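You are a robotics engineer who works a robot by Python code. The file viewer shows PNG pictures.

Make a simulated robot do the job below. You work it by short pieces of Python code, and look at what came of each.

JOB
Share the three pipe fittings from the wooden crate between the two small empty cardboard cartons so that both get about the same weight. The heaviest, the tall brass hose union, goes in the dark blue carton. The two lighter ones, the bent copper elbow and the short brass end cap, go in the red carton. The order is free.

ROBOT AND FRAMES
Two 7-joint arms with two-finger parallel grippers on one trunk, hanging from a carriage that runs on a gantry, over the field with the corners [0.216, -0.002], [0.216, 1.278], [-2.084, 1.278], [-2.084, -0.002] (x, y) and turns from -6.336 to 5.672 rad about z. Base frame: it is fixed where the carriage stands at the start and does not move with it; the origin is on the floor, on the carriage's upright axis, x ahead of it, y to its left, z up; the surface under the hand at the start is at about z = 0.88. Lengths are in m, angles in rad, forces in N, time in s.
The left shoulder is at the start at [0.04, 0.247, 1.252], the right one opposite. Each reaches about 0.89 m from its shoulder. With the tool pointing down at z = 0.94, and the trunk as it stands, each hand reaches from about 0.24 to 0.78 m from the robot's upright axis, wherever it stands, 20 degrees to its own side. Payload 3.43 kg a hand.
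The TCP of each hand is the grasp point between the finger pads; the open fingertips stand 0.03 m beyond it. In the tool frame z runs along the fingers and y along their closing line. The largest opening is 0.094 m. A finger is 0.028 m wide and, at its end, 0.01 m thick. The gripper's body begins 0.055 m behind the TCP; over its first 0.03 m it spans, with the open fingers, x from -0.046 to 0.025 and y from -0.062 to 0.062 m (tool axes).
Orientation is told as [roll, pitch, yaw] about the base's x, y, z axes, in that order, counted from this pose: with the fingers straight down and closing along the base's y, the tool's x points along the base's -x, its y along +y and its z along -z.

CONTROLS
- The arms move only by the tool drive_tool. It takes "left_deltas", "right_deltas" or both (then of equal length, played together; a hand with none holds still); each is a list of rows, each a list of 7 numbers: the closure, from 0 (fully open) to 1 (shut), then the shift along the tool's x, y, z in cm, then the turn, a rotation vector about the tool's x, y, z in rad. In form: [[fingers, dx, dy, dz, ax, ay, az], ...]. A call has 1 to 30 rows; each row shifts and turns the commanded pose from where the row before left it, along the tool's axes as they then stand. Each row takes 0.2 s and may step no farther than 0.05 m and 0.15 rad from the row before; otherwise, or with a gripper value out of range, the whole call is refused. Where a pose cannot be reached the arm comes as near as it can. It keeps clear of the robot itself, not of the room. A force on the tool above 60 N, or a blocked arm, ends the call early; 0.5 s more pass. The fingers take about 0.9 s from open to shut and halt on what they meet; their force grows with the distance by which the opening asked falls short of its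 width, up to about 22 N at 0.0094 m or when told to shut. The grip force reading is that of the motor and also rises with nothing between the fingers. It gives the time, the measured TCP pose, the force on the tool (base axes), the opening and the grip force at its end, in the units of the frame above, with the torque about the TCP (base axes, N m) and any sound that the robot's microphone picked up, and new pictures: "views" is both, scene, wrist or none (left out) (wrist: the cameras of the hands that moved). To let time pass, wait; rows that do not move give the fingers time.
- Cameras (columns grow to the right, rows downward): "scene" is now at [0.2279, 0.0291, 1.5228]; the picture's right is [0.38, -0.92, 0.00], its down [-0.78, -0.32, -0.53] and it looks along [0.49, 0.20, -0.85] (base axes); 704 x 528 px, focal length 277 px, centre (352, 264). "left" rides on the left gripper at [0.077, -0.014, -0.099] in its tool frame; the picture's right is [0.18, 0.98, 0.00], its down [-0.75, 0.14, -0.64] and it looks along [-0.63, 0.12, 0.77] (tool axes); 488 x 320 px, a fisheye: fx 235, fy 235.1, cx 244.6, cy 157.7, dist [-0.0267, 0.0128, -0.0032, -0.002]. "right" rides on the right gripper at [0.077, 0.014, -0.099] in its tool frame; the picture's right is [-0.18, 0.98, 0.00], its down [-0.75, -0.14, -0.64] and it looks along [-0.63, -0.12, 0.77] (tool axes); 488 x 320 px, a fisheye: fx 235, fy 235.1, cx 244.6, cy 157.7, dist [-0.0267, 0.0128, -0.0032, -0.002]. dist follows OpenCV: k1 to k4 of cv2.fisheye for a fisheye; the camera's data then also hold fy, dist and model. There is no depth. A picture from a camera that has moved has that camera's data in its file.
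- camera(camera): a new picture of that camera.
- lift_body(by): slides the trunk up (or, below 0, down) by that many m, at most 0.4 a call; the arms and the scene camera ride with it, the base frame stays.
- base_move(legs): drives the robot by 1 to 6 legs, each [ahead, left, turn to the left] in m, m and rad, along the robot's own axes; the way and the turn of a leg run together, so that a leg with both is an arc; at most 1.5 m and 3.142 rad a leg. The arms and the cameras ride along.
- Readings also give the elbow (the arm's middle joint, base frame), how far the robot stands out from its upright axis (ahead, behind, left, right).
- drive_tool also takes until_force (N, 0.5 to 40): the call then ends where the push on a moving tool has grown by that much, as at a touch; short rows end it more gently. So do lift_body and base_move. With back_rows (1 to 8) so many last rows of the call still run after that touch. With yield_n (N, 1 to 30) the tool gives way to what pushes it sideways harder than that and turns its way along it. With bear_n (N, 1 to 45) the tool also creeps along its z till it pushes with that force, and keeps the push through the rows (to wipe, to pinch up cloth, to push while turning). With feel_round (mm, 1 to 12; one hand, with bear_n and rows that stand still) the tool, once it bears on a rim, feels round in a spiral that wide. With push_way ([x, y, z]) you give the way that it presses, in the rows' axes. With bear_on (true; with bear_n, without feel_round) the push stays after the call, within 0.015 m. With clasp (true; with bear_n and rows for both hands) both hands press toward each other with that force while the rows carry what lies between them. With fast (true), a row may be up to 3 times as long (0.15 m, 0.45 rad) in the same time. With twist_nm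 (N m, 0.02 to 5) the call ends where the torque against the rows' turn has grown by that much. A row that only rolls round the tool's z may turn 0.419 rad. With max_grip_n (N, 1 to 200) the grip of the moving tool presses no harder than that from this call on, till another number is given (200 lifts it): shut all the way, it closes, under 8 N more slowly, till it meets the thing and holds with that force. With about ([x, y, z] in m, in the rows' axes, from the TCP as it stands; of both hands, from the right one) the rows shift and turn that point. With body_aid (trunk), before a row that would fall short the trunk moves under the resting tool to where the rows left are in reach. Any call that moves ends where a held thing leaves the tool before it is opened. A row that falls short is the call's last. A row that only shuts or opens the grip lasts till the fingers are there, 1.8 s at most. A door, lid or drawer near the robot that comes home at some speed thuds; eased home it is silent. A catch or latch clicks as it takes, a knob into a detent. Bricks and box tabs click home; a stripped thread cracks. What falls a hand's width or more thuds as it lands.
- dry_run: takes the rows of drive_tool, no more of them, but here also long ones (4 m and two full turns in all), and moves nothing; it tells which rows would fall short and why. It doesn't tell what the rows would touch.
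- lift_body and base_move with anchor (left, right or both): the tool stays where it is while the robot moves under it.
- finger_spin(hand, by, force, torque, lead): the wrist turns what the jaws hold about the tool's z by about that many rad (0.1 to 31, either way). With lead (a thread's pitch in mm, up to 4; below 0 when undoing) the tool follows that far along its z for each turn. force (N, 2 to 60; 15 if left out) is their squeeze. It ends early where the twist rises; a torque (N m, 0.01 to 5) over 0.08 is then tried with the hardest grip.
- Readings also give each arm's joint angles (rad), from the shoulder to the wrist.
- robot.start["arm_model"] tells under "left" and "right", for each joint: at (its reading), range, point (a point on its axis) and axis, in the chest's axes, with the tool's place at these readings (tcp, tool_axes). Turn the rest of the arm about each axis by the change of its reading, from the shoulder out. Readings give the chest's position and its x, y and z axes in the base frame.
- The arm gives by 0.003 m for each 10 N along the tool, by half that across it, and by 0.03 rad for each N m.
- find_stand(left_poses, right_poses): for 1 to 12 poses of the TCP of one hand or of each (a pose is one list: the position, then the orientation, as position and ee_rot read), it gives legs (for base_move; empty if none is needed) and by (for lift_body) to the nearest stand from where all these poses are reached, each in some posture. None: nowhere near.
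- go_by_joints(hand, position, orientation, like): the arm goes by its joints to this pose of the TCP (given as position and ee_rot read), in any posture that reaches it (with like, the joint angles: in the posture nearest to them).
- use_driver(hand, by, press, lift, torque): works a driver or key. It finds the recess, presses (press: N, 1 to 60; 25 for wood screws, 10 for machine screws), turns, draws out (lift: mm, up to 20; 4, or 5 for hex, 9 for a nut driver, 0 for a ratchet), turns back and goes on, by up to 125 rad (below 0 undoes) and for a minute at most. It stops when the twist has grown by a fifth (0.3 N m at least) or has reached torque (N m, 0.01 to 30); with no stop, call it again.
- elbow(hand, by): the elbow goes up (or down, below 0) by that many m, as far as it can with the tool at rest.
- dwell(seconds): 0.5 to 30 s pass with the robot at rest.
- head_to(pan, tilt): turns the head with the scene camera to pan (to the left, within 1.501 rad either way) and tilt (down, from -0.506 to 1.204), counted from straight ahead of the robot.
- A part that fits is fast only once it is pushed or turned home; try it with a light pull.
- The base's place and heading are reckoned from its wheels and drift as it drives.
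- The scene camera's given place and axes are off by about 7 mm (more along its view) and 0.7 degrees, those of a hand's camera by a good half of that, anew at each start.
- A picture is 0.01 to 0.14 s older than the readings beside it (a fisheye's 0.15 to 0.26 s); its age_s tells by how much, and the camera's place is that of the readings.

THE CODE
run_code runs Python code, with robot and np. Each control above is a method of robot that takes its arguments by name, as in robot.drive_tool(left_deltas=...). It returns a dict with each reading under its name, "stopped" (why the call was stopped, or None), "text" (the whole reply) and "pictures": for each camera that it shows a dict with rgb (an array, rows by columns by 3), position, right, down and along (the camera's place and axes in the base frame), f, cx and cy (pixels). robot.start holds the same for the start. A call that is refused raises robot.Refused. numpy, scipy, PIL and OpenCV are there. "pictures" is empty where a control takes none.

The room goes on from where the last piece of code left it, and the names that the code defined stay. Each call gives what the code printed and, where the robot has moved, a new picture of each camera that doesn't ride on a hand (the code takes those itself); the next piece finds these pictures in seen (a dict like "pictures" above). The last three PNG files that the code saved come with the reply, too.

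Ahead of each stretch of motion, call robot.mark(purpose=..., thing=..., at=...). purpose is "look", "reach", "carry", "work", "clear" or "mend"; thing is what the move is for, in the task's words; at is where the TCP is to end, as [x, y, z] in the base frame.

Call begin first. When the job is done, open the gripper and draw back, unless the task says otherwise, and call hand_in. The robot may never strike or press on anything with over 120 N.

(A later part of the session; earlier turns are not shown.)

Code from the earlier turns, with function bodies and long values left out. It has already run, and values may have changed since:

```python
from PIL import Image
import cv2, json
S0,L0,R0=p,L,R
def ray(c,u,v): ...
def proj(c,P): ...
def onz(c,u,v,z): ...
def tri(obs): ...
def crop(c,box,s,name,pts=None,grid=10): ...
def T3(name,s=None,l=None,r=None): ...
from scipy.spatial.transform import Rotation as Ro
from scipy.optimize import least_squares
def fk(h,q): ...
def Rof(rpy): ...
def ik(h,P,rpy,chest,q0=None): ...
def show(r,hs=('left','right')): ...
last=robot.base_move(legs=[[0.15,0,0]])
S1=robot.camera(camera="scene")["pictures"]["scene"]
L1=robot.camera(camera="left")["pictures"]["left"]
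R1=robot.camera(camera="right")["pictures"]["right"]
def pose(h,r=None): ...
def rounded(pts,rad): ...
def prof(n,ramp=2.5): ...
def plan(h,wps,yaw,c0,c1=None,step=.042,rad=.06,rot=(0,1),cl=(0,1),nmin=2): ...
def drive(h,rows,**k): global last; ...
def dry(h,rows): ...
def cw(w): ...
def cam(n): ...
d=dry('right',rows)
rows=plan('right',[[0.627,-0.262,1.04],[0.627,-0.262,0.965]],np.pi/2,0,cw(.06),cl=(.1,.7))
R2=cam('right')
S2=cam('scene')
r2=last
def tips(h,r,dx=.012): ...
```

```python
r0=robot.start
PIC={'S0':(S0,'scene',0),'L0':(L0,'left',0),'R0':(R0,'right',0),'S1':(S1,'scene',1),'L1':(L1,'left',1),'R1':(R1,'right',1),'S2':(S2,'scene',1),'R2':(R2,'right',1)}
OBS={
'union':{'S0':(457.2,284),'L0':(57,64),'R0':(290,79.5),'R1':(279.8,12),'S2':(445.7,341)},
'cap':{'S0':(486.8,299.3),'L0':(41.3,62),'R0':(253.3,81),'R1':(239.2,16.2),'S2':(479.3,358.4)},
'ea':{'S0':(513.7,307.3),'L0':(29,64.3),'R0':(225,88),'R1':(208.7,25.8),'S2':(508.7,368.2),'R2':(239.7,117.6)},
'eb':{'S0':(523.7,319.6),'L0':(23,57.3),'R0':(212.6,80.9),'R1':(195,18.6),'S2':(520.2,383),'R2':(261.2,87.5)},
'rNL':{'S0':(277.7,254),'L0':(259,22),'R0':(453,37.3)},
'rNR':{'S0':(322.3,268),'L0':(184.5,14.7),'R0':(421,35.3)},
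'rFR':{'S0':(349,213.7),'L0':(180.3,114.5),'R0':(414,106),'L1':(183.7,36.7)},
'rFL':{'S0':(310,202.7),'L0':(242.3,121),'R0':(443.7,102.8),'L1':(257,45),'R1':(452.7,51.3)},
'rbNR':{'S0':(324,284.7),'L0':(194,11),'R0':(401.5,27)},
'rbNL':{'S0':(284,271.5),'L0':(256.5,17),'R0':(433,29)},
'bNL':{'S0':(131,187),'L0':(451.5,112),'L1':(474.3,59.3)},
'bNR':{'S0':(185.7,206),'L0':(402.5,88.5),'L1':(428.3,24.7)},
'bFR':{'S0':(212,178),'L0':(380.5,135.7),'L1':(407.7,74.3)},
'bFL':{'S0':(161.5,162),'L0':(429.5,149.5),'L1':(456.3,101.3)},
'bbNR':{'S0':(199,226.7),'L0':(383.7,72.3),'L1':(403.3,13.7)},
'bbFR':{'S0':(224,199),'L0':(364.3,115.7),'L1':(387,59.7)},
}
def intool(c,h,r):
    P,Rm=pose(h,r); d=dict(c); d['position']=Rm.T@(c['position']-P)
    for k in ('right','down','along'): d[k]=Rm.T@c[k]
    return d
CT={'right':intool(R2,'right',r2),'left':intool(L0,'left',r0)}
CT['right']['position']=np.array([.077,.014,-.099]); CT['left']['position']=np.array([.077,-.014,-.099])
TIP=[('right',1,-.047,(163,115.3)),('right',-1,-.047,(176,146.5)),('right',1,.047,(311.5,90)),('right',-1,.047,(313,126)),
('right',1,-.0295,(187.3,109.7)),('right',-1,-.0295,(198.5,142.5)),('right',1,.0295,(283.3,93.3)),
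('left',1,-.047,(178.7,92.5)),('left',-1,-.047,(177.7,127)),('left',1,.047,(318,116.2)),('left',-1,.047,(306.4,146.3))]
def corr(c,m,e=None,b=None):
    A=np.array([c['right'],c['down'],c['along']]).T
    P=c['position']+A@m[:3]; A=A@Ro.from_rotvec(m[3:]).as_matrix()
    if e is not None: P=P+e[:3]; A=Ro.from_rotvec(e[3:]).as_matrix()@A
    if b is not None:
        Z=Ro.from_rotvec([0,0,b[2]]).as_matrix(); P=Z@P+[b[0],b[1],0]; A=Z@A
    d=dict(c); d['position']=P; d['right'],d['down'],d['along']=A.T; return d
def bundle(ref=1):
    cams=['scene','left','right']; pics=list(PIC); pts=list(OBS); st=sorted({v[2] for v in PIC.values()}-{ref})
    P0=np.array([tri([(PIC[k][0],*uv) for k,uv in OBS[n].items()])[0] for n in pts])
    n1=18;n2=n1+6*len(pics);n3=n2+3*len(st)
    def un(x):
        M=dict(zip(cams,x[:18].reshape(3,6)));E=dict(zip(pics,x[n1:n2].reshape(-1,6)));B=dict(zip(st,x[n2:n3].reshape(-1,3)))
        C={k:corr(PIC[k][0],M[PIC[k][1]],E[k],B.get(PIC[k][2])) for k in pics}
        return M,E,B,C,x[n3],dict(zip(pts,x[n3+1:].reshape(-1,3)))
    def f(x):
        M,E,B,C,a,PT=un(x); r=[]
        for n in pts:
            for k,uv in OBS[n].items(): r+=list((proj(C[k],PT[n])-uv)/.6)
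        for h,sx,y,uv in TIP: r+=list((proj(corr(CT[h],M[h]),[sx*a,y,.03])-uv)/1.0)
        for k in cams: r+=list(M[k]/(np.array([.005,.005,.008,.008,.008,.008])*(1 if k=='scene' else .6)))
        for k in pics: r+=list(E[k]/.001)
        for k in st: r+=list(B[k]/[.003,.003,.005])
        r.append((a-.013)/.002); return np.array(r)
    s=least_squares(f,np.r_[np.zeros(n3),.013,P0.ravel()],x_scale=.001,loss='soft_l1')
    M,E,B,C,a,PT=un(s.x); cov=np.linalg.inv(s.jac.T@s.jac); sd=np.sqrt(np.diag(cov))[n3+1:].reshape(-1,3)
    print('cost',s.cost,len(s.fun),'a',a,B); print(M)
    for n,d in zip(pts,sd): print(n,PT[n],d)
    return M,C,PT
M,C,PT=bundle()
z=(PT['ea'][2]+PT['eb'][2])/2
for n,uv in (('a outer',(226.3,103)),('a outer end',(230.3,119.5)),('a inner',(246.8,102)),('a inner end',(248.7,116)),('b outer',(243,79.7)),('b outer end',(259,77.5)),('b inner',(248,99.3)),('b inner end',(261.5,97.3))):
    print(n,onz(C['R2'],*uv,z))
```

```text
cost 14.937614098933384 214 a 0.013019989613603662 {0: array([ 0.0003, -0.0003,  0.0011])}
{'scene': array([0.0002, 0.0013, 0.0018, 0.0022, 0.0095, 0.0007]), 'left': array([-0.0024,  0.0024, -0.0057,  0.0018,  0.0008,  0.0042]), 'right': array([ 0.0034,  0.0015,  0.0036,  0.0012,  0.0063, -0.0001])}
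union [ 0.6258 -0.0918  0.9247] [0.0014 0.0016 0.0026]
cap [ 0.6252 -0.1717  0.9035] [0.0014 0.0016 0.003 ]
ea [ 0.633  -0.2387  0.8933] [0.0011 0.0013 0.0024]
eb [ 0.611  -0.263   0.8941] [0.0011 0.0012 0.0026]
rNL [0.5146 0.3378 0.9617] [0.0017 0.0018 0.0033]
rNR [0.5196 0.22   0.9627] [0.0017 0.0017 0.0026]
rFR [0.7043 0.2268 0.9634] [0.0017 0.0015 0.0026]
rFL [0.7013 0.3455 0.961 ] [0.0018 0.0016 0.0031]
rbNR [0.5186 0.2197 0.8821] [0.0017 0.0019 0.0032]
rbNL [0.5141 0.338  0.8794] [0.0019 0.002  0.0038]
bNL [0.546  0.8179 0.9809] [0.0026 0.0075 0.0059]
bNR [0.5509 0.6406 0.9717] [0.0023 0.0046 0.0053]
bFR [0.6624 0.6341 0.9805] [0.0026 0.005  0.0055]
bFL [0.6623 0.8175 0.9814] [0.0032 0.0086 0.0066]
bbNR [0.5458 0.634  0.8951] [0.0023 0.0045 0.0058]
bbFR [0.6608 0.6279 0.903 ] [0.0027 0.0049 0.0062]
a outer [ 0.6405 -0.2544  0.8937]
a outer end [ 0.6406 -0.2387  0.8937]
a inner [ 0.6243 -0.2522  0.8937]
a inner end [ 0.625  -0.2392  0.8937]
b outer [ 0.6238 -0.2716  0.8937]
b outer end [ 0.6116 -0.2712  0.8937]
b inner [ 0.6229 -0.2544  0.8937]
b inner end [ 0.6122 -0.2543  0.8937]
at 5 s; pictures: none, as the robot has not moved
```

```python
G=[0.626,-0.2555,0.918]
robot.mark(purpose="reach",thing="bent copper elbow",at=G)
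drive('right',plan('right',[[0.626,-0.2555,0.94],G],np.pi/2,cw(.06),step=.015,rad=.02),until_force=4)
if last['stopped'] is None or last['right_position'][2]<0.923:
    drive('right',[[1,0,0,0,0,0,0]])
print(last['text'])
R3=cam('right'); r3=last
crop(R3,(140,40,400,220),5,'a.png')
```

```text
stopped: None clock 7.5
right [0.6258, -0.2553, 0.9172] [0.003, 0.0, 1.572] F [0.2, 0.4, 0.4] w 0.0593 g 0.1 q [1.847, 0.733, -2.185, 1.82, -1.112, 0.099, 1.052]
stopped: None clock 8.5
right [0.6258, -0.2555, 0.9172] [-0.003, -0.002, 1.572] F [0.6, -0.5, 0.0] w 0.0299 g 21.8 q [1.847, 0.738, -2.183, 1.826, -1.108, 0.091, 1.052]
clock: 8.5
left_position: [0.7033, 0.3268, 1.2384]
left_ee_rot: [0.002, 0.001, 0.006]
left_contact_force: [-1.0, 0.2, -0.9]
left_mean force: [-0.22, 0.17, 0.02]
left_moment: [0.0, -0.01, 0.01]
left_width: 0.0939
left_grip_force: 0.0
left_joint angles: [2.447, 0.452, -2.449, 1.286, -1.459, 0.834, 2.098]
left_elbow: [0.4088, 0.3796, 1.4778]
right_position: [0.6258, -0.2555, 0.9172]
right_ee_rot: [-0.003, -0.002, 1.572]
right_contact_force: [0.6, -0.5, 0.0]
right_mean force: [-0.06, 0.27, 0.0]
right_moment: [-0.01, -0.01, 0.0]
right_width: 0.0299
right_grip_force: 21.8
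right_joint angles: [1.847, 0.738, -2.183, 1.826, -1.108, 0.091, 1.052]
right_elbow: [0.4582, -0.4511, 1.3086]
right joints allow a turn about the tool's z of: [1.92, -4.189]
trunk travel left (down, up): [-0.725, 0.056]
robot x, y, heading: [0.1499, 0.0014, 0.01]
stands out: [0.607, 0.094, 0.459, 0.538]
chest position: [0.1511, 0.0014, 1.2521]
chest axes: [[1.0, 0.0063, 0.0], [-0.0063, 1.0, 0.0], [0.0, 0.0, 1.0]]
head pan, tilt: [0.394, 1.007]
at 9 s; pictures: scene, a.png
```

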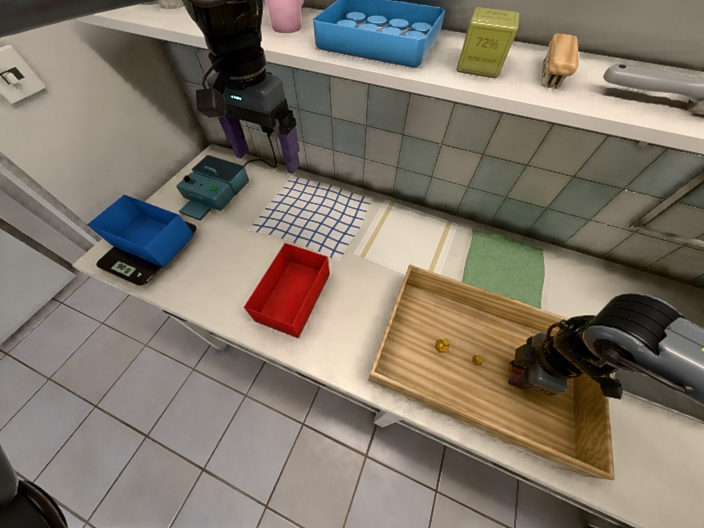

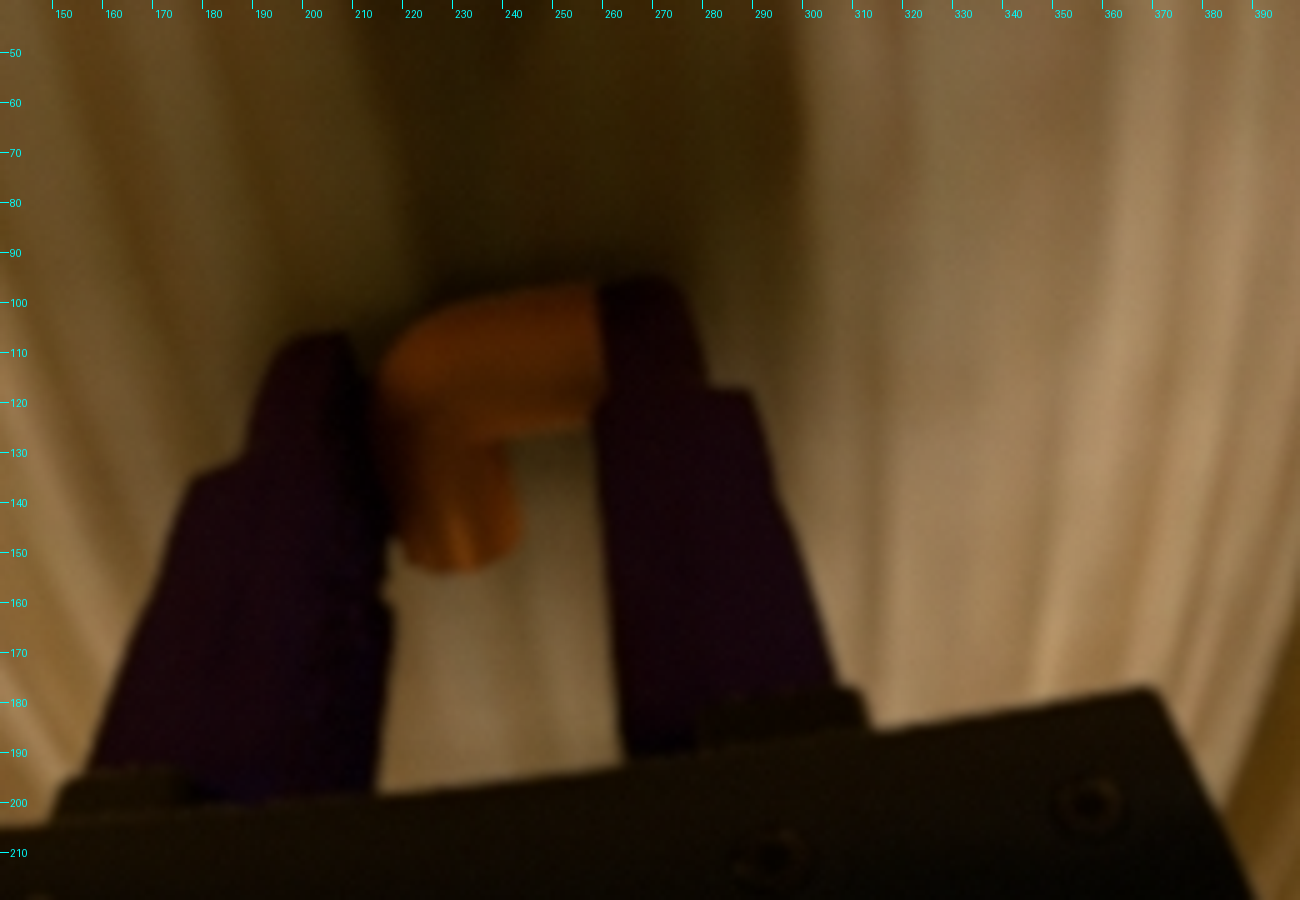

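```python
G=[0.626,-0.2555,1.035]
robot.mark(purpose="carry",thing="bent copper elbow",at=G)
drive('right',plan('right',[G],np.pi/2,1,step=.035))
R4=cam('right'); S4=cam('scene')
def ortho(c,x0,y0,z,half=.03,n=420):
    g=np.linspace(half,-half,n); mp=np.zeros((n,n,2),np.float32)
    gi=np.linspace(half,-half,15)
    sm=np.array([[proj(c,[x0+a,y0+b,z]) for b in gi] for a in gi],np.float32)
    from scipy.ndimage import zoom
    mp=np.stack([zoom(sm[...,k],n/15,order=1) for k in (0,1)],-1)
    im=cv2.remap(np.ascontiguousarray(c['rgb']),mp[...,0],mp[...,1],cv2.INTER_CUBIC)
    im[n//2,::6]=(0,255,255); im[::6,n//2]=(0,255,255); return im
Image.fromarray(np.vstack([np.hstack([ortho(C[k],*PT[n][:2],z) for k in ('R1','R0','S2','S0')]) for n,z in (('union',.897),('cap',.893))])).save('b.png')
crop(R4,(140,40,400,220),4,'a.png')
rows=plan('left',[[0.626,-0.092,1.07],[0.626,-0.092,0.985]],-0.25,0,cw(.055),cl=(.1,.7),rad=.1)
dry('left',rows);
```

```text
stopped: None clock 10.1
right [0.6263, -0.2553, 1.0376] [0.003, 0.0, 1.564] F [0.2, -0.3, -0.1] w 0.0299 g 22.1 q [2.075, 0.77, -2.101, 1.888, -1.304, 0.288, 1.075]
15 rows; dry: every row is in reach
at 10 s; pictures: scene, b.png, a.png
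```

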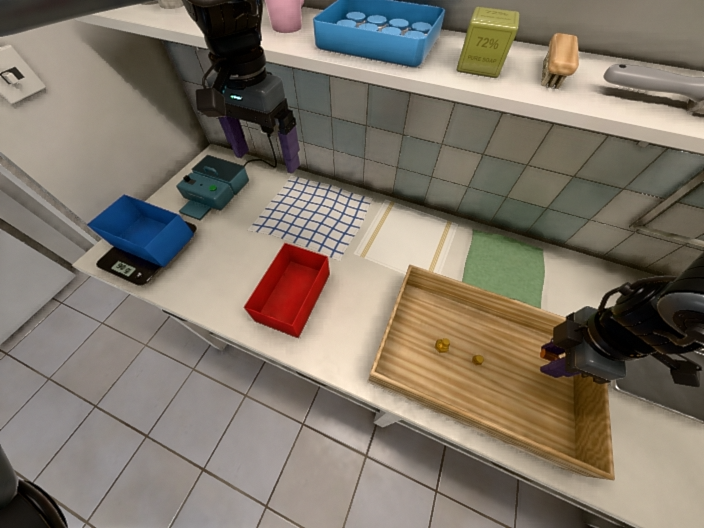

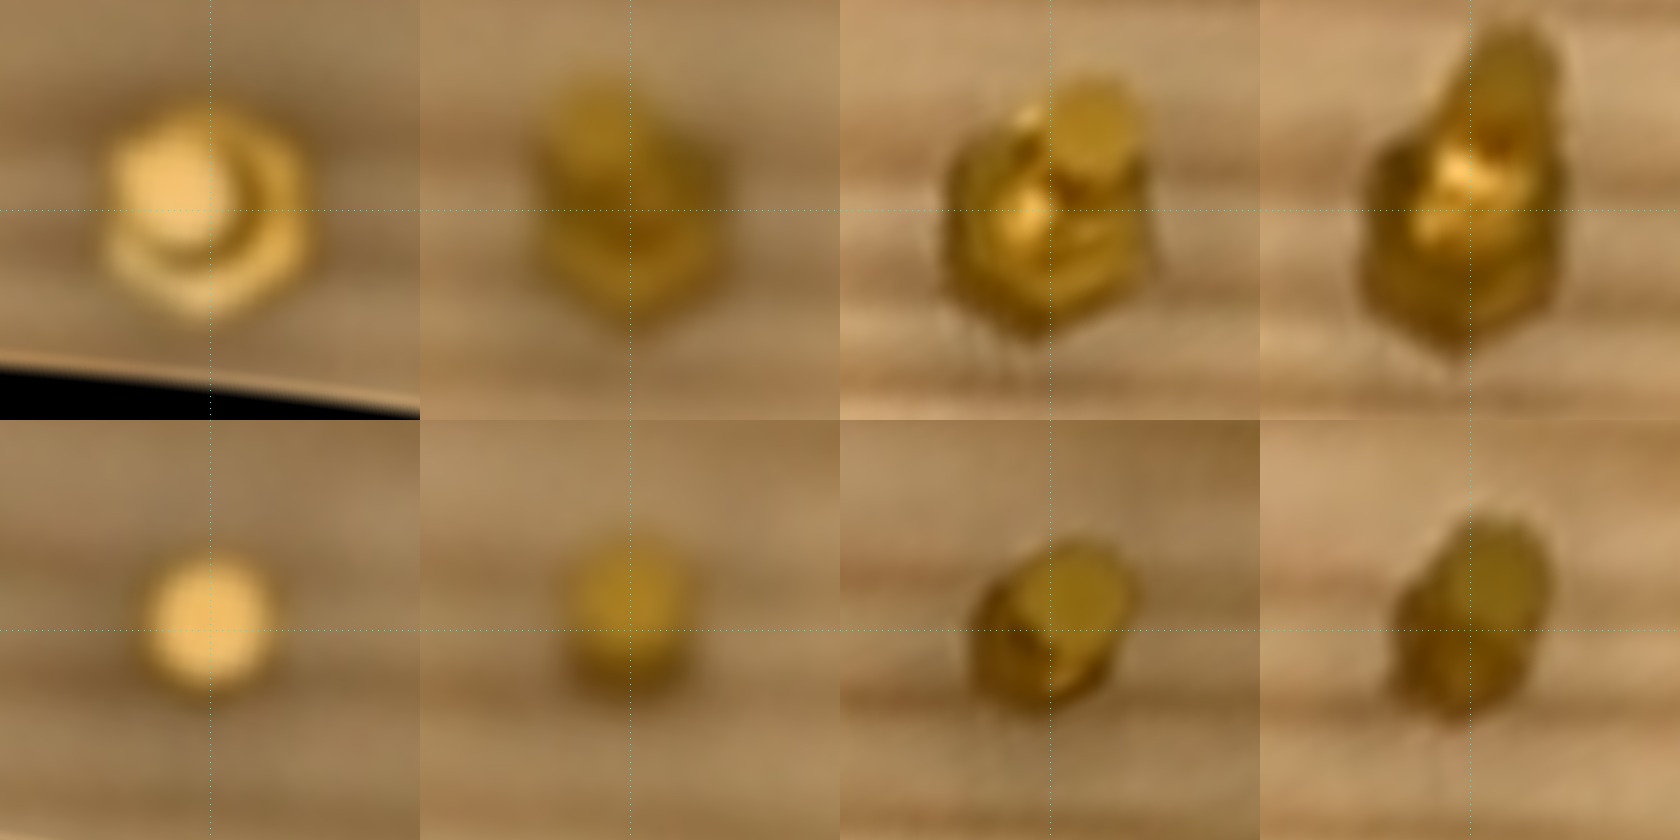

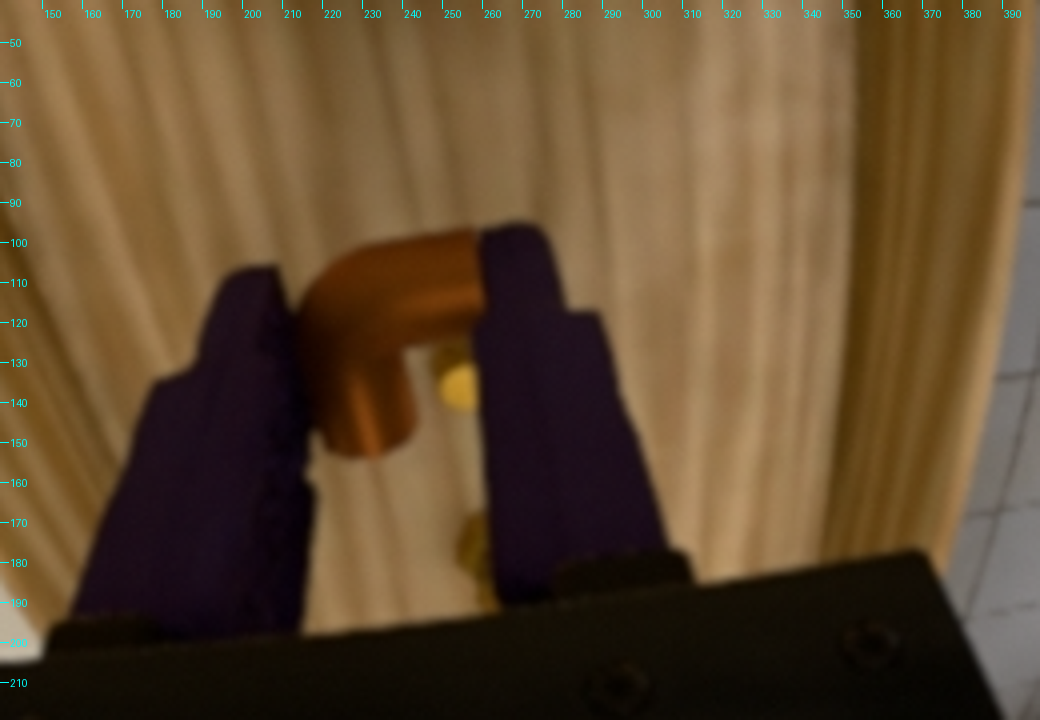

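```python
for yaw in (-0.06,-0.15,-1.10):
    dry('left',plan('left',[[0.626,-0.092,1.07],[0.626,-0.092,0.92]],yaw,0,cw(.055),cl=(.1,.7),rad=.1,rot=(0,.8)))
    for z in (.92,.985,1.06):
        q,e,er,el=ik('left',[.626,-.092,z],[0,0,yaw],np.array(last['chest position']))
        print(yaw,z,q,round(e,4),round(er,3),el)
```

```text
17 rows; dry: every row is in reach
-0.06 0.92 [ 1.731  -0.196  -2.0448  1.2554 -1.1315  0.3018  2.992 ] 0.0 0.0 [0.5146 0.1551 1.2903]
-0.06 0.985 [ 1.8378 -0.1645 -1.9585  1.3031 -1.2195  0.3662  2.992 ] 0.0 0.0 [0.5105 0.1644 1.3278]
-0.06 1.06 [ 1.9951 -0.1558 -1.927   1.3213 -1.2618  0.5091  2.992 ] 0.0 0.0 [0.495  0.1669 1.3782]
17 rows; dry: every row is in reach
-0.15 0.92 [ 1.7594 -0.2074 -2.0869  1.2694 -1.0856  0.3354  2.9323] 0.0 0.0 [0.5127 0.152  1.2982]
-0.15 0.985 [ 1.8864 -0.1797 -2.0259  1.3265 -1.1413  0.4218  2.9475] 0.0 0.0 [0.506  0.1602 1.3411]
-0.15 1.06 [ 2.025  -0.1629 -1.9675  1.3366 -1.2114  0.5433  2.9293] 0.0 0.0 [0.4911 0.165  1.386 ]
17 rows; dry: every row is in reach
-1.1 0.92 [ 1.8428 -0.2476 -2.2101  1.3099 -0.9372  0.4263  2.0814] 0.0 0.0 [0.5051 0.1411 1.3208]
-1.1 0.985 [ 1.97   -0.2129 -2.1412  1.3661 -0.9922  0.5088  2.0872] 0.0 0.0 [0.4962 0.1511 1.3632]
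-1.1 1.06 [ 2.1088 -0.1881 -2.0796  1.3791 -1.0569  0.6308  2.0668] 0.0 0.0 [0.4788 0.1582 1.4071]
at 10 s; pictures: scene
```

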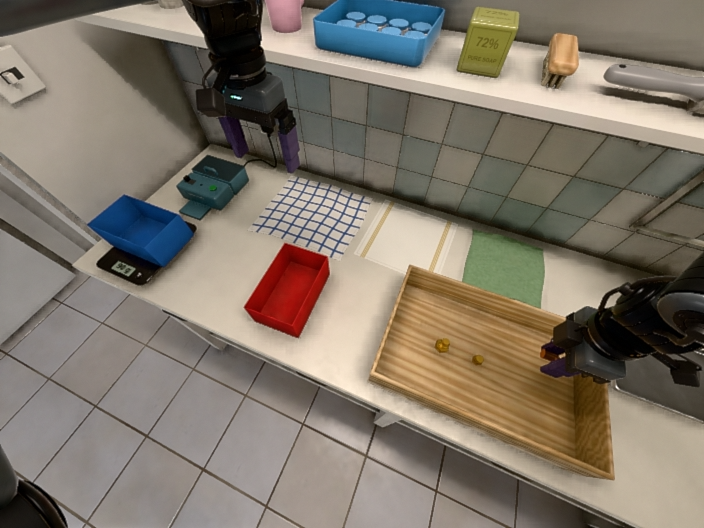

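```python
G=[0.626,-0.092,0.98]
robot.mark(purpose="reach",thing="tall brass hose union",at=G)
drive('left',plan('left',[[0.626,-0.092,1.07],G],-0.08,0,cw(.056),cl=(.1,.7),rad=.1,rot=(0,.8)))
L5=cam('left'); S5=cam('scene'); r5=last
c5=corr(L5,M['left'])
U=PT['union']
crop(c5,(140,20,360,200),6,'a.png',pts=tips('left',r5,.013)+[U]+[[U[0]+.0165*np.cos(a),U[1]+.0165*np.sin(a),.886] for a in np.arange(6)*np.pi/3-.05])
Image.fromarray(np.hstack([ortho(c5,*U[:2],z) for z in (.886,.9,.925)])).save('b.png')
```

```text
stopped: None clock 13.5
left [0.6255, -0.089, 0.978] [-0.003, -0.003, -0.077] F [-0.7, -1.1, -0.2] w 0.0561 g 0.1 q [1.847, -0.166, -1.991, 1.326, -1.173, 0.374, 2.998]
at 14 s; pictures: scene, a.png, b.png
```

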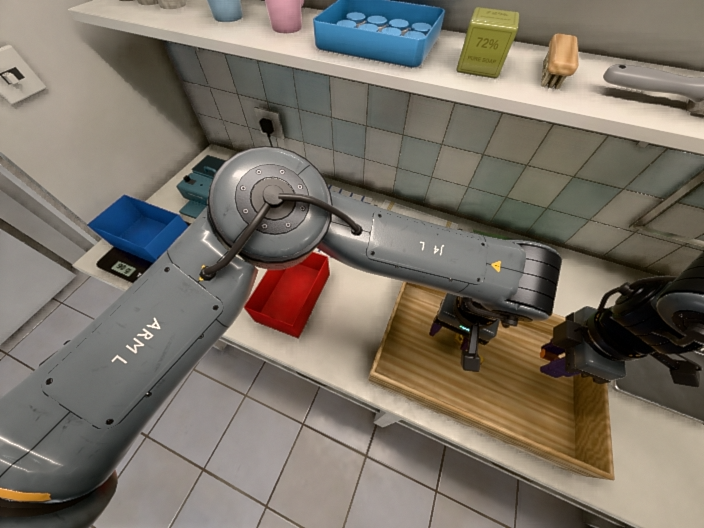

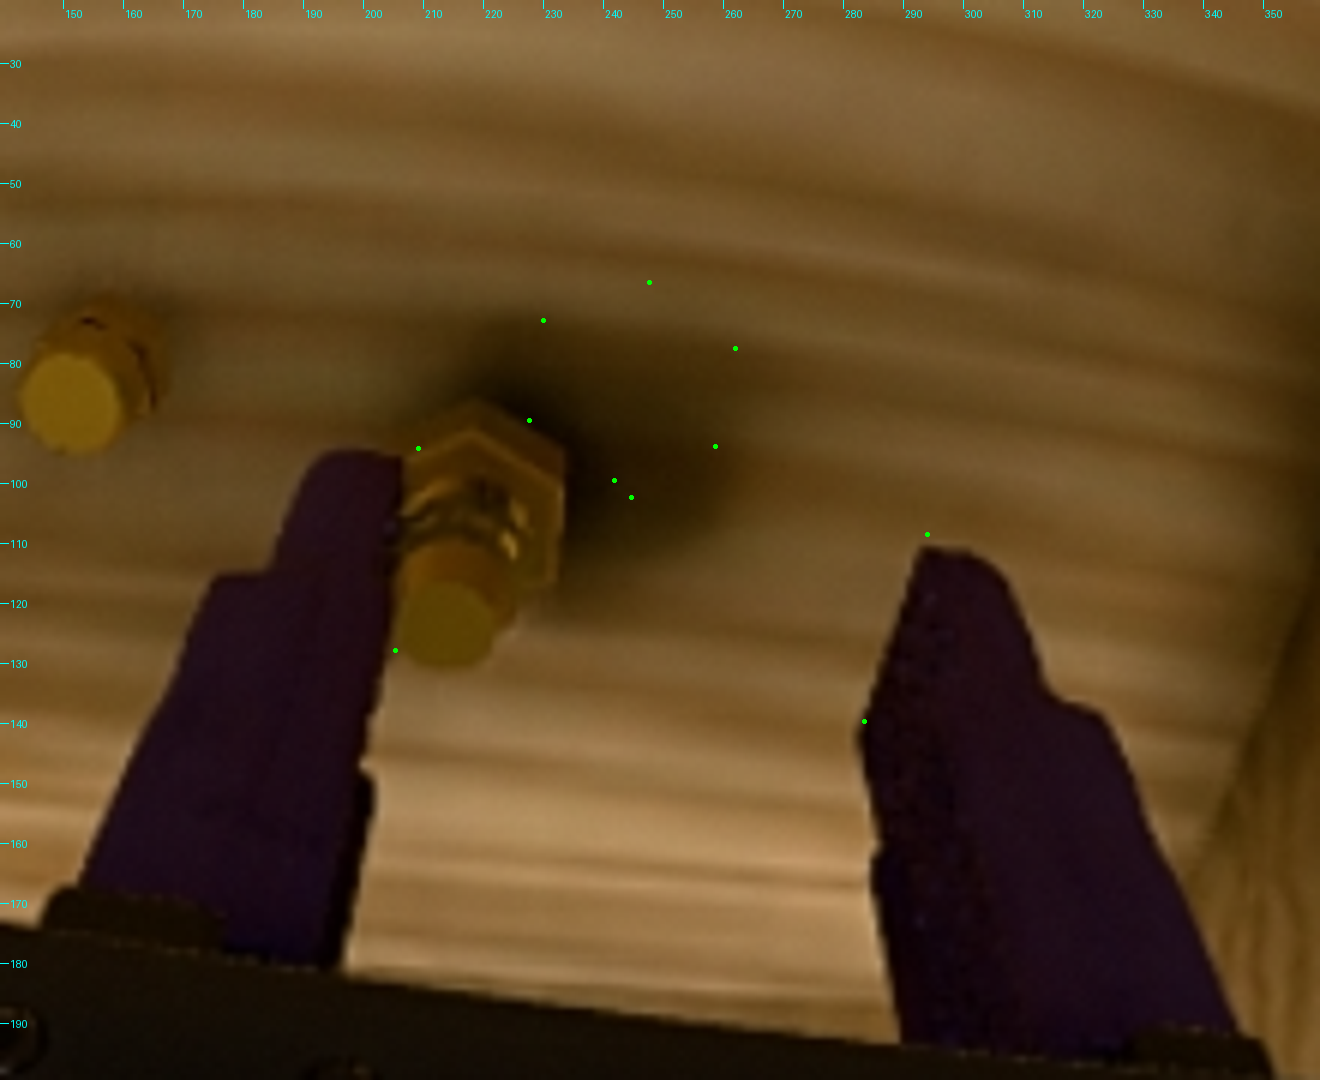

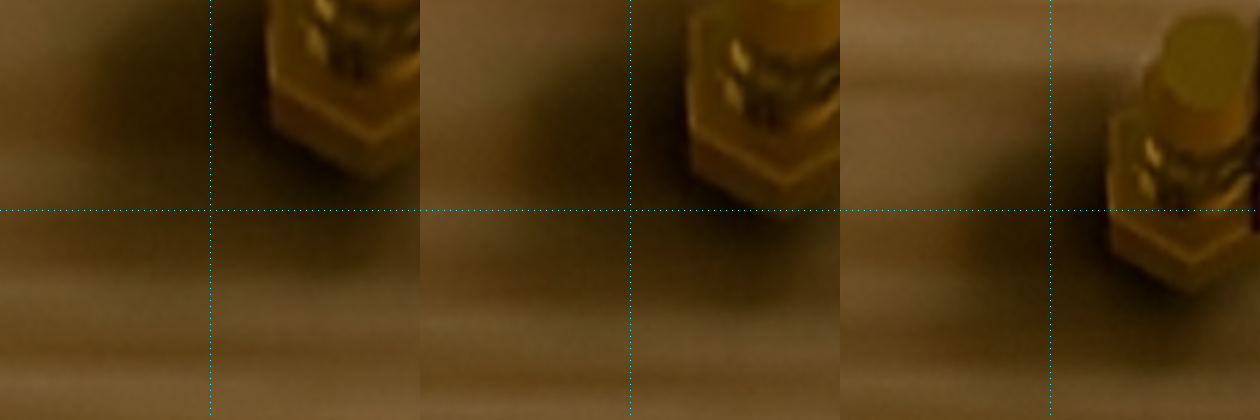

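```python
L6=cam('left'); S6=cam('scene'); R6=cam('right')
print({k:v for k,v in L5.items() if k!='rgb'}); print({k:v for k,v in L6.items() if k!='rgb'})
c6=corr(L6,M['left'])
print('cap',onz(c5,151.3,86.7,PT['cap'][2]),PT['cap'])
print('union',onz(c5,213.7,123.7,U[2]),U)
crop(c6,(0,0,488,320),3,'a.png',pts=[U,PT['cap']],grid=20)
crop(corr(S6,M['scene']),(400,290,520,400),10,'b.png',pts=[U,PT['cap']]+tips('left',r5,.013))
crop(corr(R6,M['right']),(140,40,400,220),5,'c.png',pts=[U,PT['cap']])
```

```text
{'position': array([ 0.5485, -0.0976,  1.0783]), 'right': array([-0.109,  0.994, -0.004]), 'down': array([0.7608, 0.0861, 0.6433]), 'along': array([ 0.6398,  0.0671, -0.7656]), 'f': 235.0, 'cx': 244.6, 'cy': 157.7, 'fy': 235.1, 'dist': array([-0.0267,  0.0128, -0.0032, -0.002 ]), 'model': 'fisheye', 'age_s': 0.179}
{'position': array([ 0.5485, -0.0976,  1.0783]), 'right': array([-0.109,  0.994, -0.004]), 'down': array([0.7608, 0.0861, 0.6433]), 'along': array([ 0.6398,  0.0671, -0.7656]), 'f': 235.0, 'cx': 244.6, 'cy': 157.7, 'fy': 235.1, 'dist': array([-0.0267,  0.0128, -0.0032, -0.002 ]), 'model': 'fisheye', 'age_s': 0.179}
cap [ 0.6265 -0.1728  0.9035] [ 0.6252 -0.1717  0.9035]
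union [ 0.6471 -0.1144  0.9247] [ 0.6258 -0.0918  0.9247]
at 14 s; pictures: a.png, b.png, c.png
```

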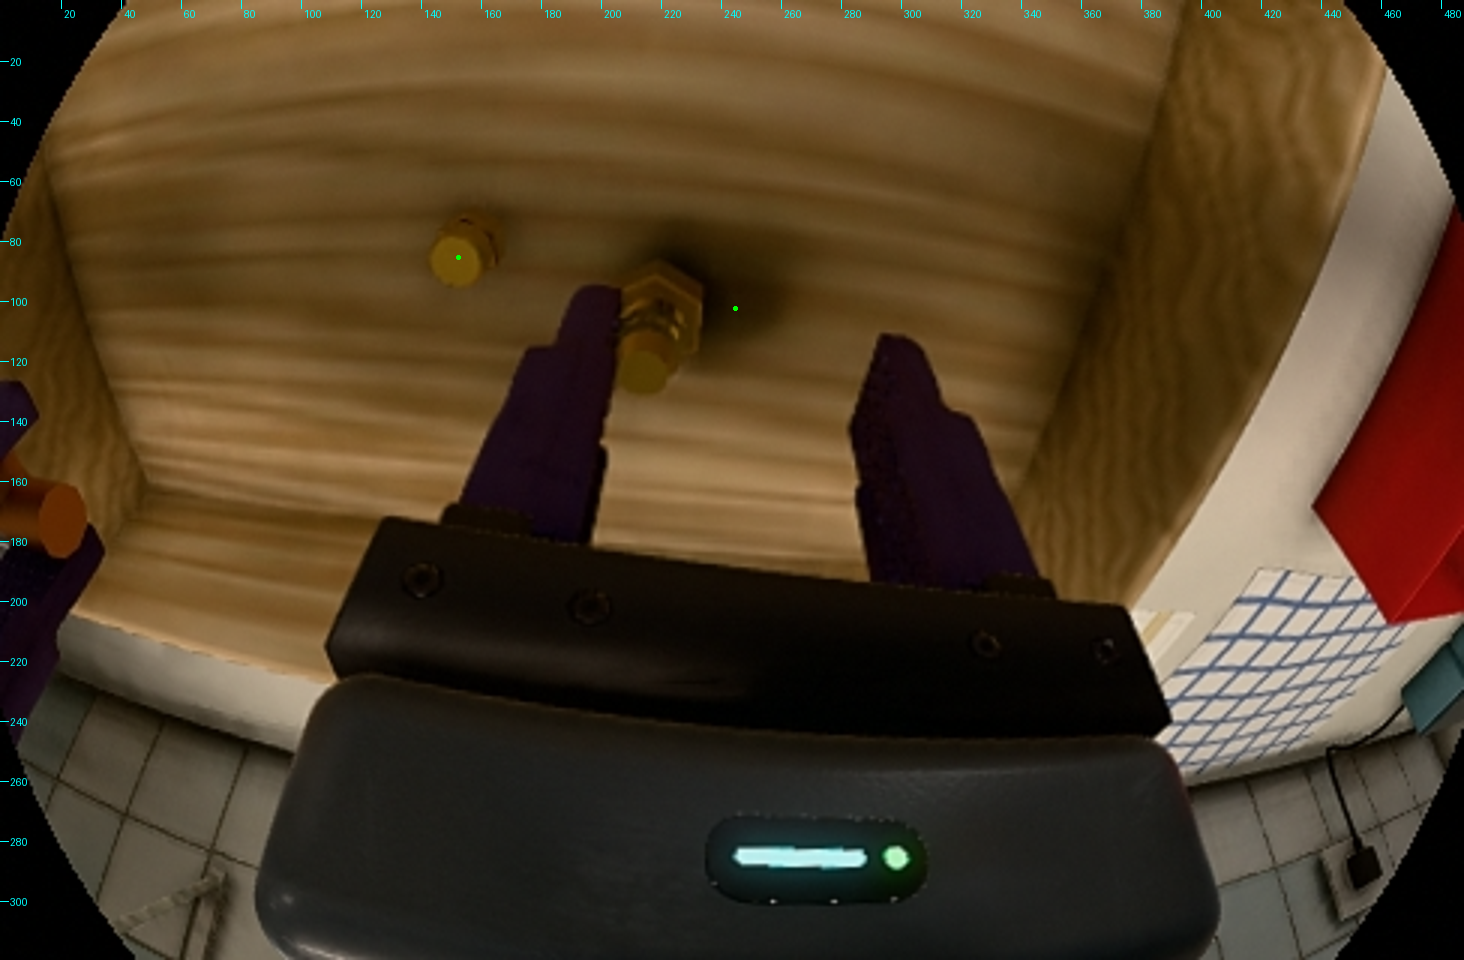

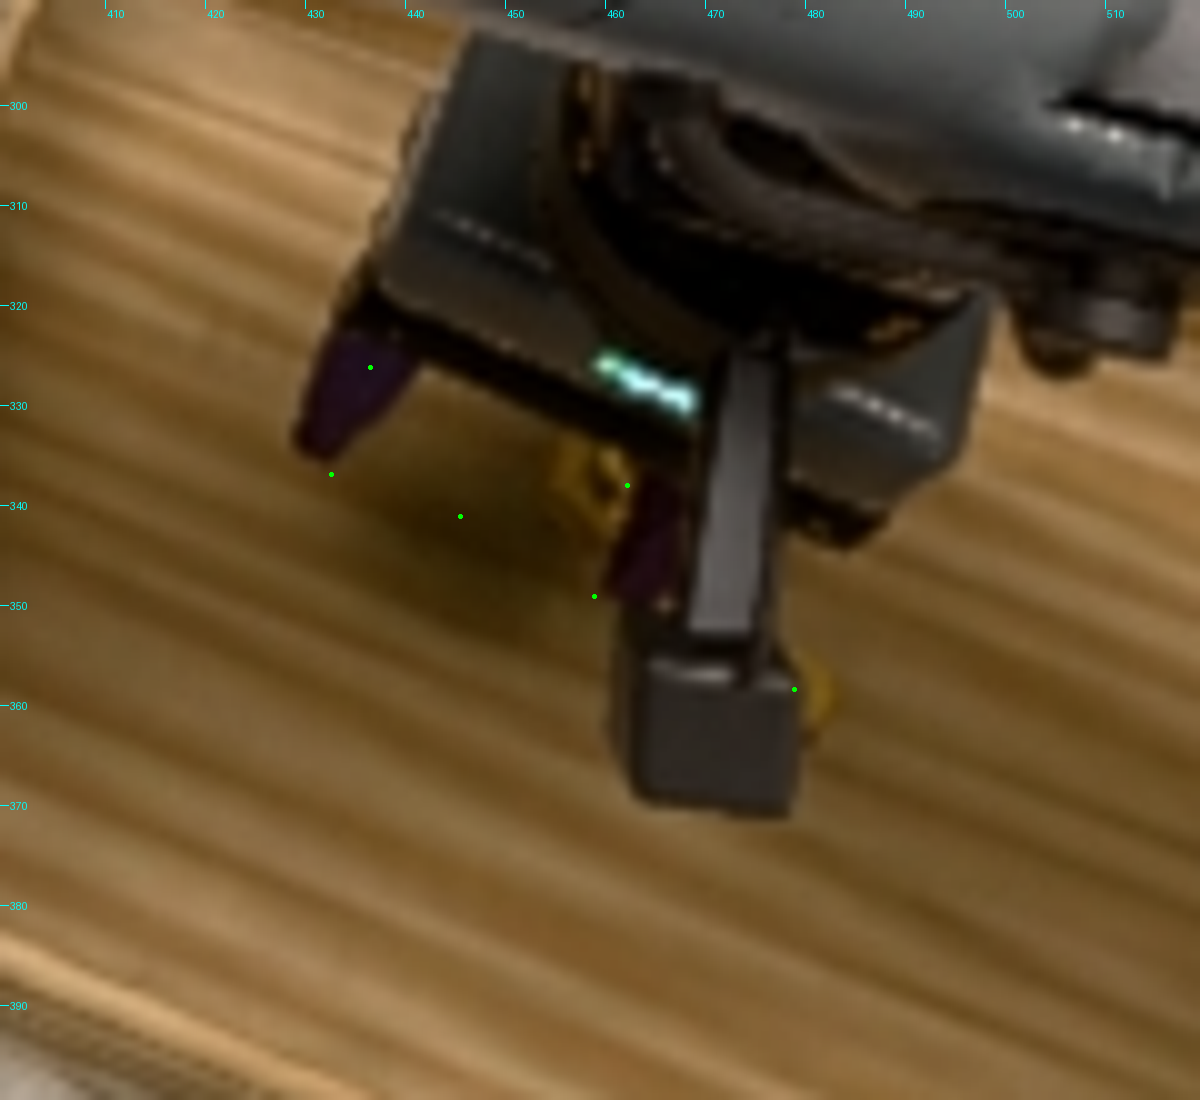

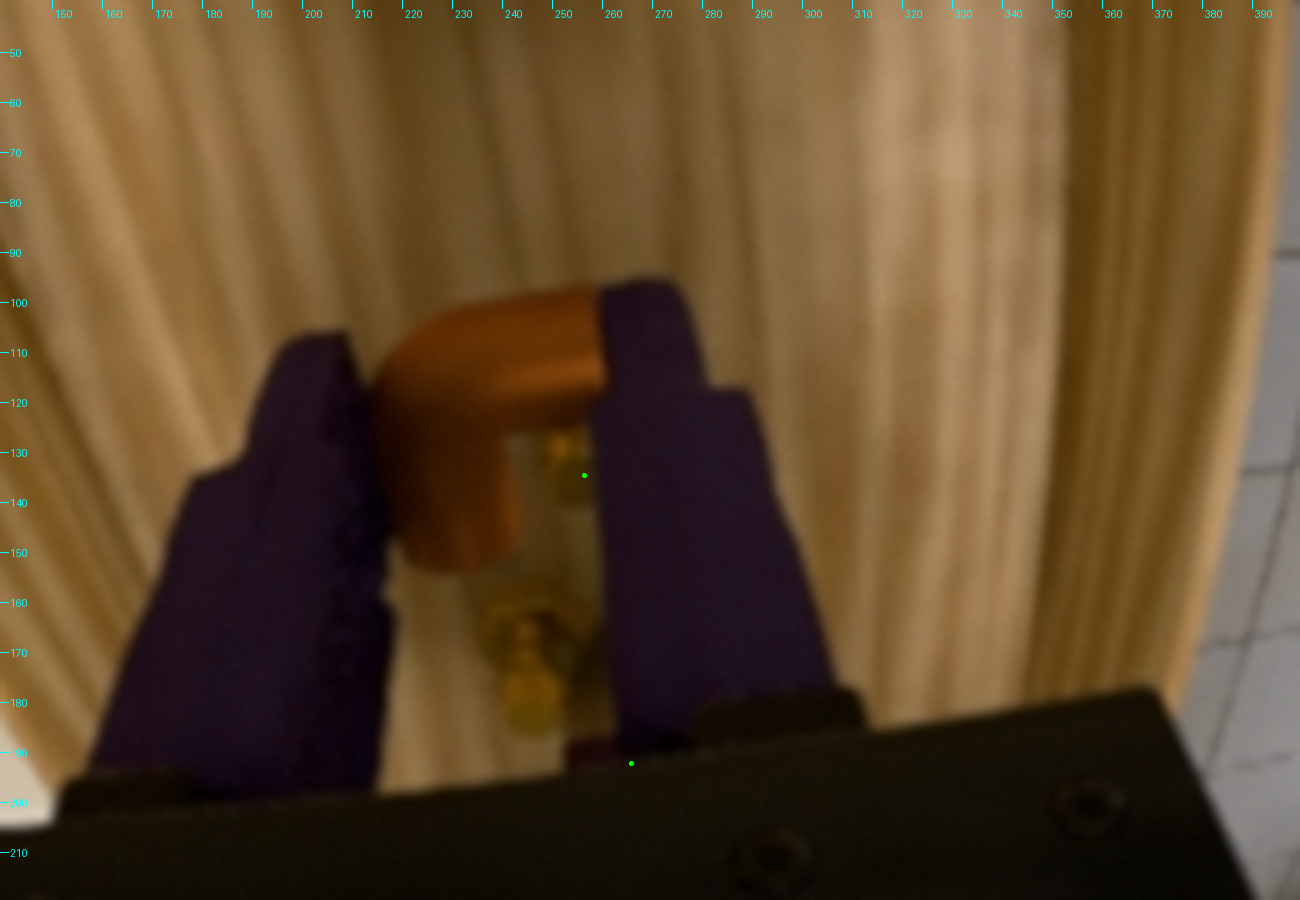

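```python
print(r5['text'])
U2,res=tri([(c6,213.7,123.7),(corr(R6,M['right']),246,182.5)]); print(U2,res)
Image.fromarray(np.hstack([ortho(c6,.6462,-.1137,z) for z in (.886,.897,.925)])).save('b.png')
print('wrist edge',onz(corr(S6,M['scene']),560,275,1.24), 'right body edge',onz(corr(S6,M['scene']),551,330,1.10))
for yaw in (-.05,.05):
    dry('left',plan('left',[[0.646,-0.1137,0.958],[0.646,-0.1137,0.919]],yaw,cw(.056),step=.015,rad=.012,rot=(0,.5)))
    print(ik('left',[0.646,-0.1137,0.919],[0,0,yaw],np.array(last['chest position']),last['left_joint angles']))
```

```text
clock: 13.5
left_position: [0.6255, -0.089, 0.978]
left_ee_rot: [-0.003, -0.003, -0.077]
left_contact_force: [-0.7, -1.1, -0.2]
left_moment: [0.01, 0.0, -0.02]
left_width: 0.0561
left_grip_force: 0.1
left_joint angles: [1.847, -0.166, -1.991, 1.326, -1.173, 0.374, 2.998]
left_elbow: [0.5113, 0.1661, 1.3281]
right_position: [0.6264, -0.2554, 1.0373]
right_ee_rot: [0.003, 0.0, 1.564]
right_contact_force: [0.3, 0.2, 0.0]
right_moment: [0.01, -0.05, -0.02]
right_width: 0.0298
right_grip_force: 21.6
right_joint angles: [2.075, 0.77, -2.103, 1.887, -1.302, 0.286, 1.073]
right_elbow: [0.4324, -0.4598, 1.3637]
left joints allow a turn about the tool's z of: [2.967, -0.175]
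trunk travel left (down, up): [-0.725, 0.056]
robot x, y, heading: [0.1499, 0.0014, 0.01]
stands out: [0.527, 0.094, 0.312, 0.543]
chest position: [0.1496, 0.0024, 1.2527]
chest axes: [[1.0, 0.0063, 0.0], [-0.0063, 1.0, 0.0], [0.0, 0.0, 1.0]]
head pan, tilt: [0.394, 1.007]
[ 0.6484 -0.1145  0.9233] [0.0003, 0.0003]
wrist edge [ 0.6257 -0.1349  1.24  ] right body edge [ 0.6351 -0.2053  1.1   ]
8 rows; dry: every row is in reach
(array([ 1.7217, -0.3007, -2.1045,  1.0739, -1.1139,  0.3944,  2.9487]), np.float64(2.8601840965318703e-06), np.float64(1.5923747266431137e-05), array([0.504 , 0.1225, 1.2845]))
8 rows; dry: every row is in reach
(array([ 1.6784, -0.2869, -2.0318,  1.0435, -1.1872,  0.3313,  2.992 ]), np.float64(1.9769949997396716e-06), np.float64(1.2194138986476727e-05), array([0.5063, 0.1258, 1.2729]))
at 14 s; pictures: scene, b.png
```

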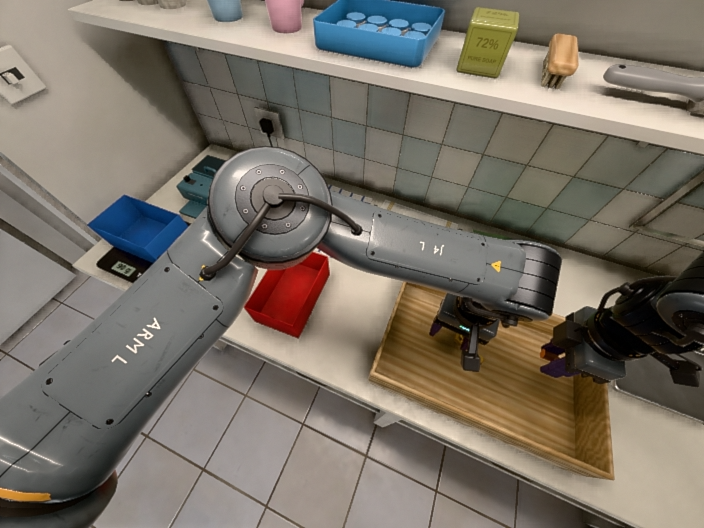

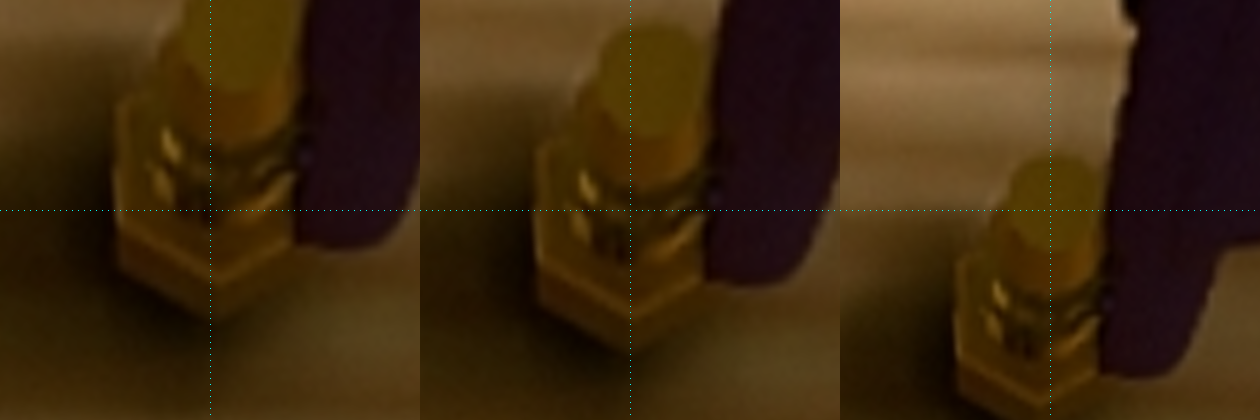

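```python
G=[0.6467,-0.114,0.918]
robot.mark(purpose="reach",thing="tall brass hose union",at=G)
drive('left',plan('left',[[0.6467,-0.114,0.958],G],0.0,cw(.056),step=.015,rad=.012,rot=(0,.5)),until_force=4)
L7=cam('left'); r7=last; c7=corr(L7,M['left'])
crop(c7,(140,40,360,220),6,'a.png',pts=tips('left',r7,.013)+[[.6467,-.114,.9245]]+[[.6467+.016*np.cos(a),-.114+.016*np.sin(a),.886] for a in np.arange(6)*np.pi/3])
```

```text
stopped: stopped in row 6 (left hand): the force on the tool changed by as much as was asked; the commanded pose now lies on the row's line, as far along as the tool got clock 16.4
left [0.6482, -0.115, 0.9501] [-0.002, 0.001, -0.003] F [0.1, -0.4, 0.1] w 0.0558 g 0.0 q [1.738, -0.283, -2.002, 1.068, -1.218, 0.37, 2.943]
at 16 s; pictures: scene, a.png
```

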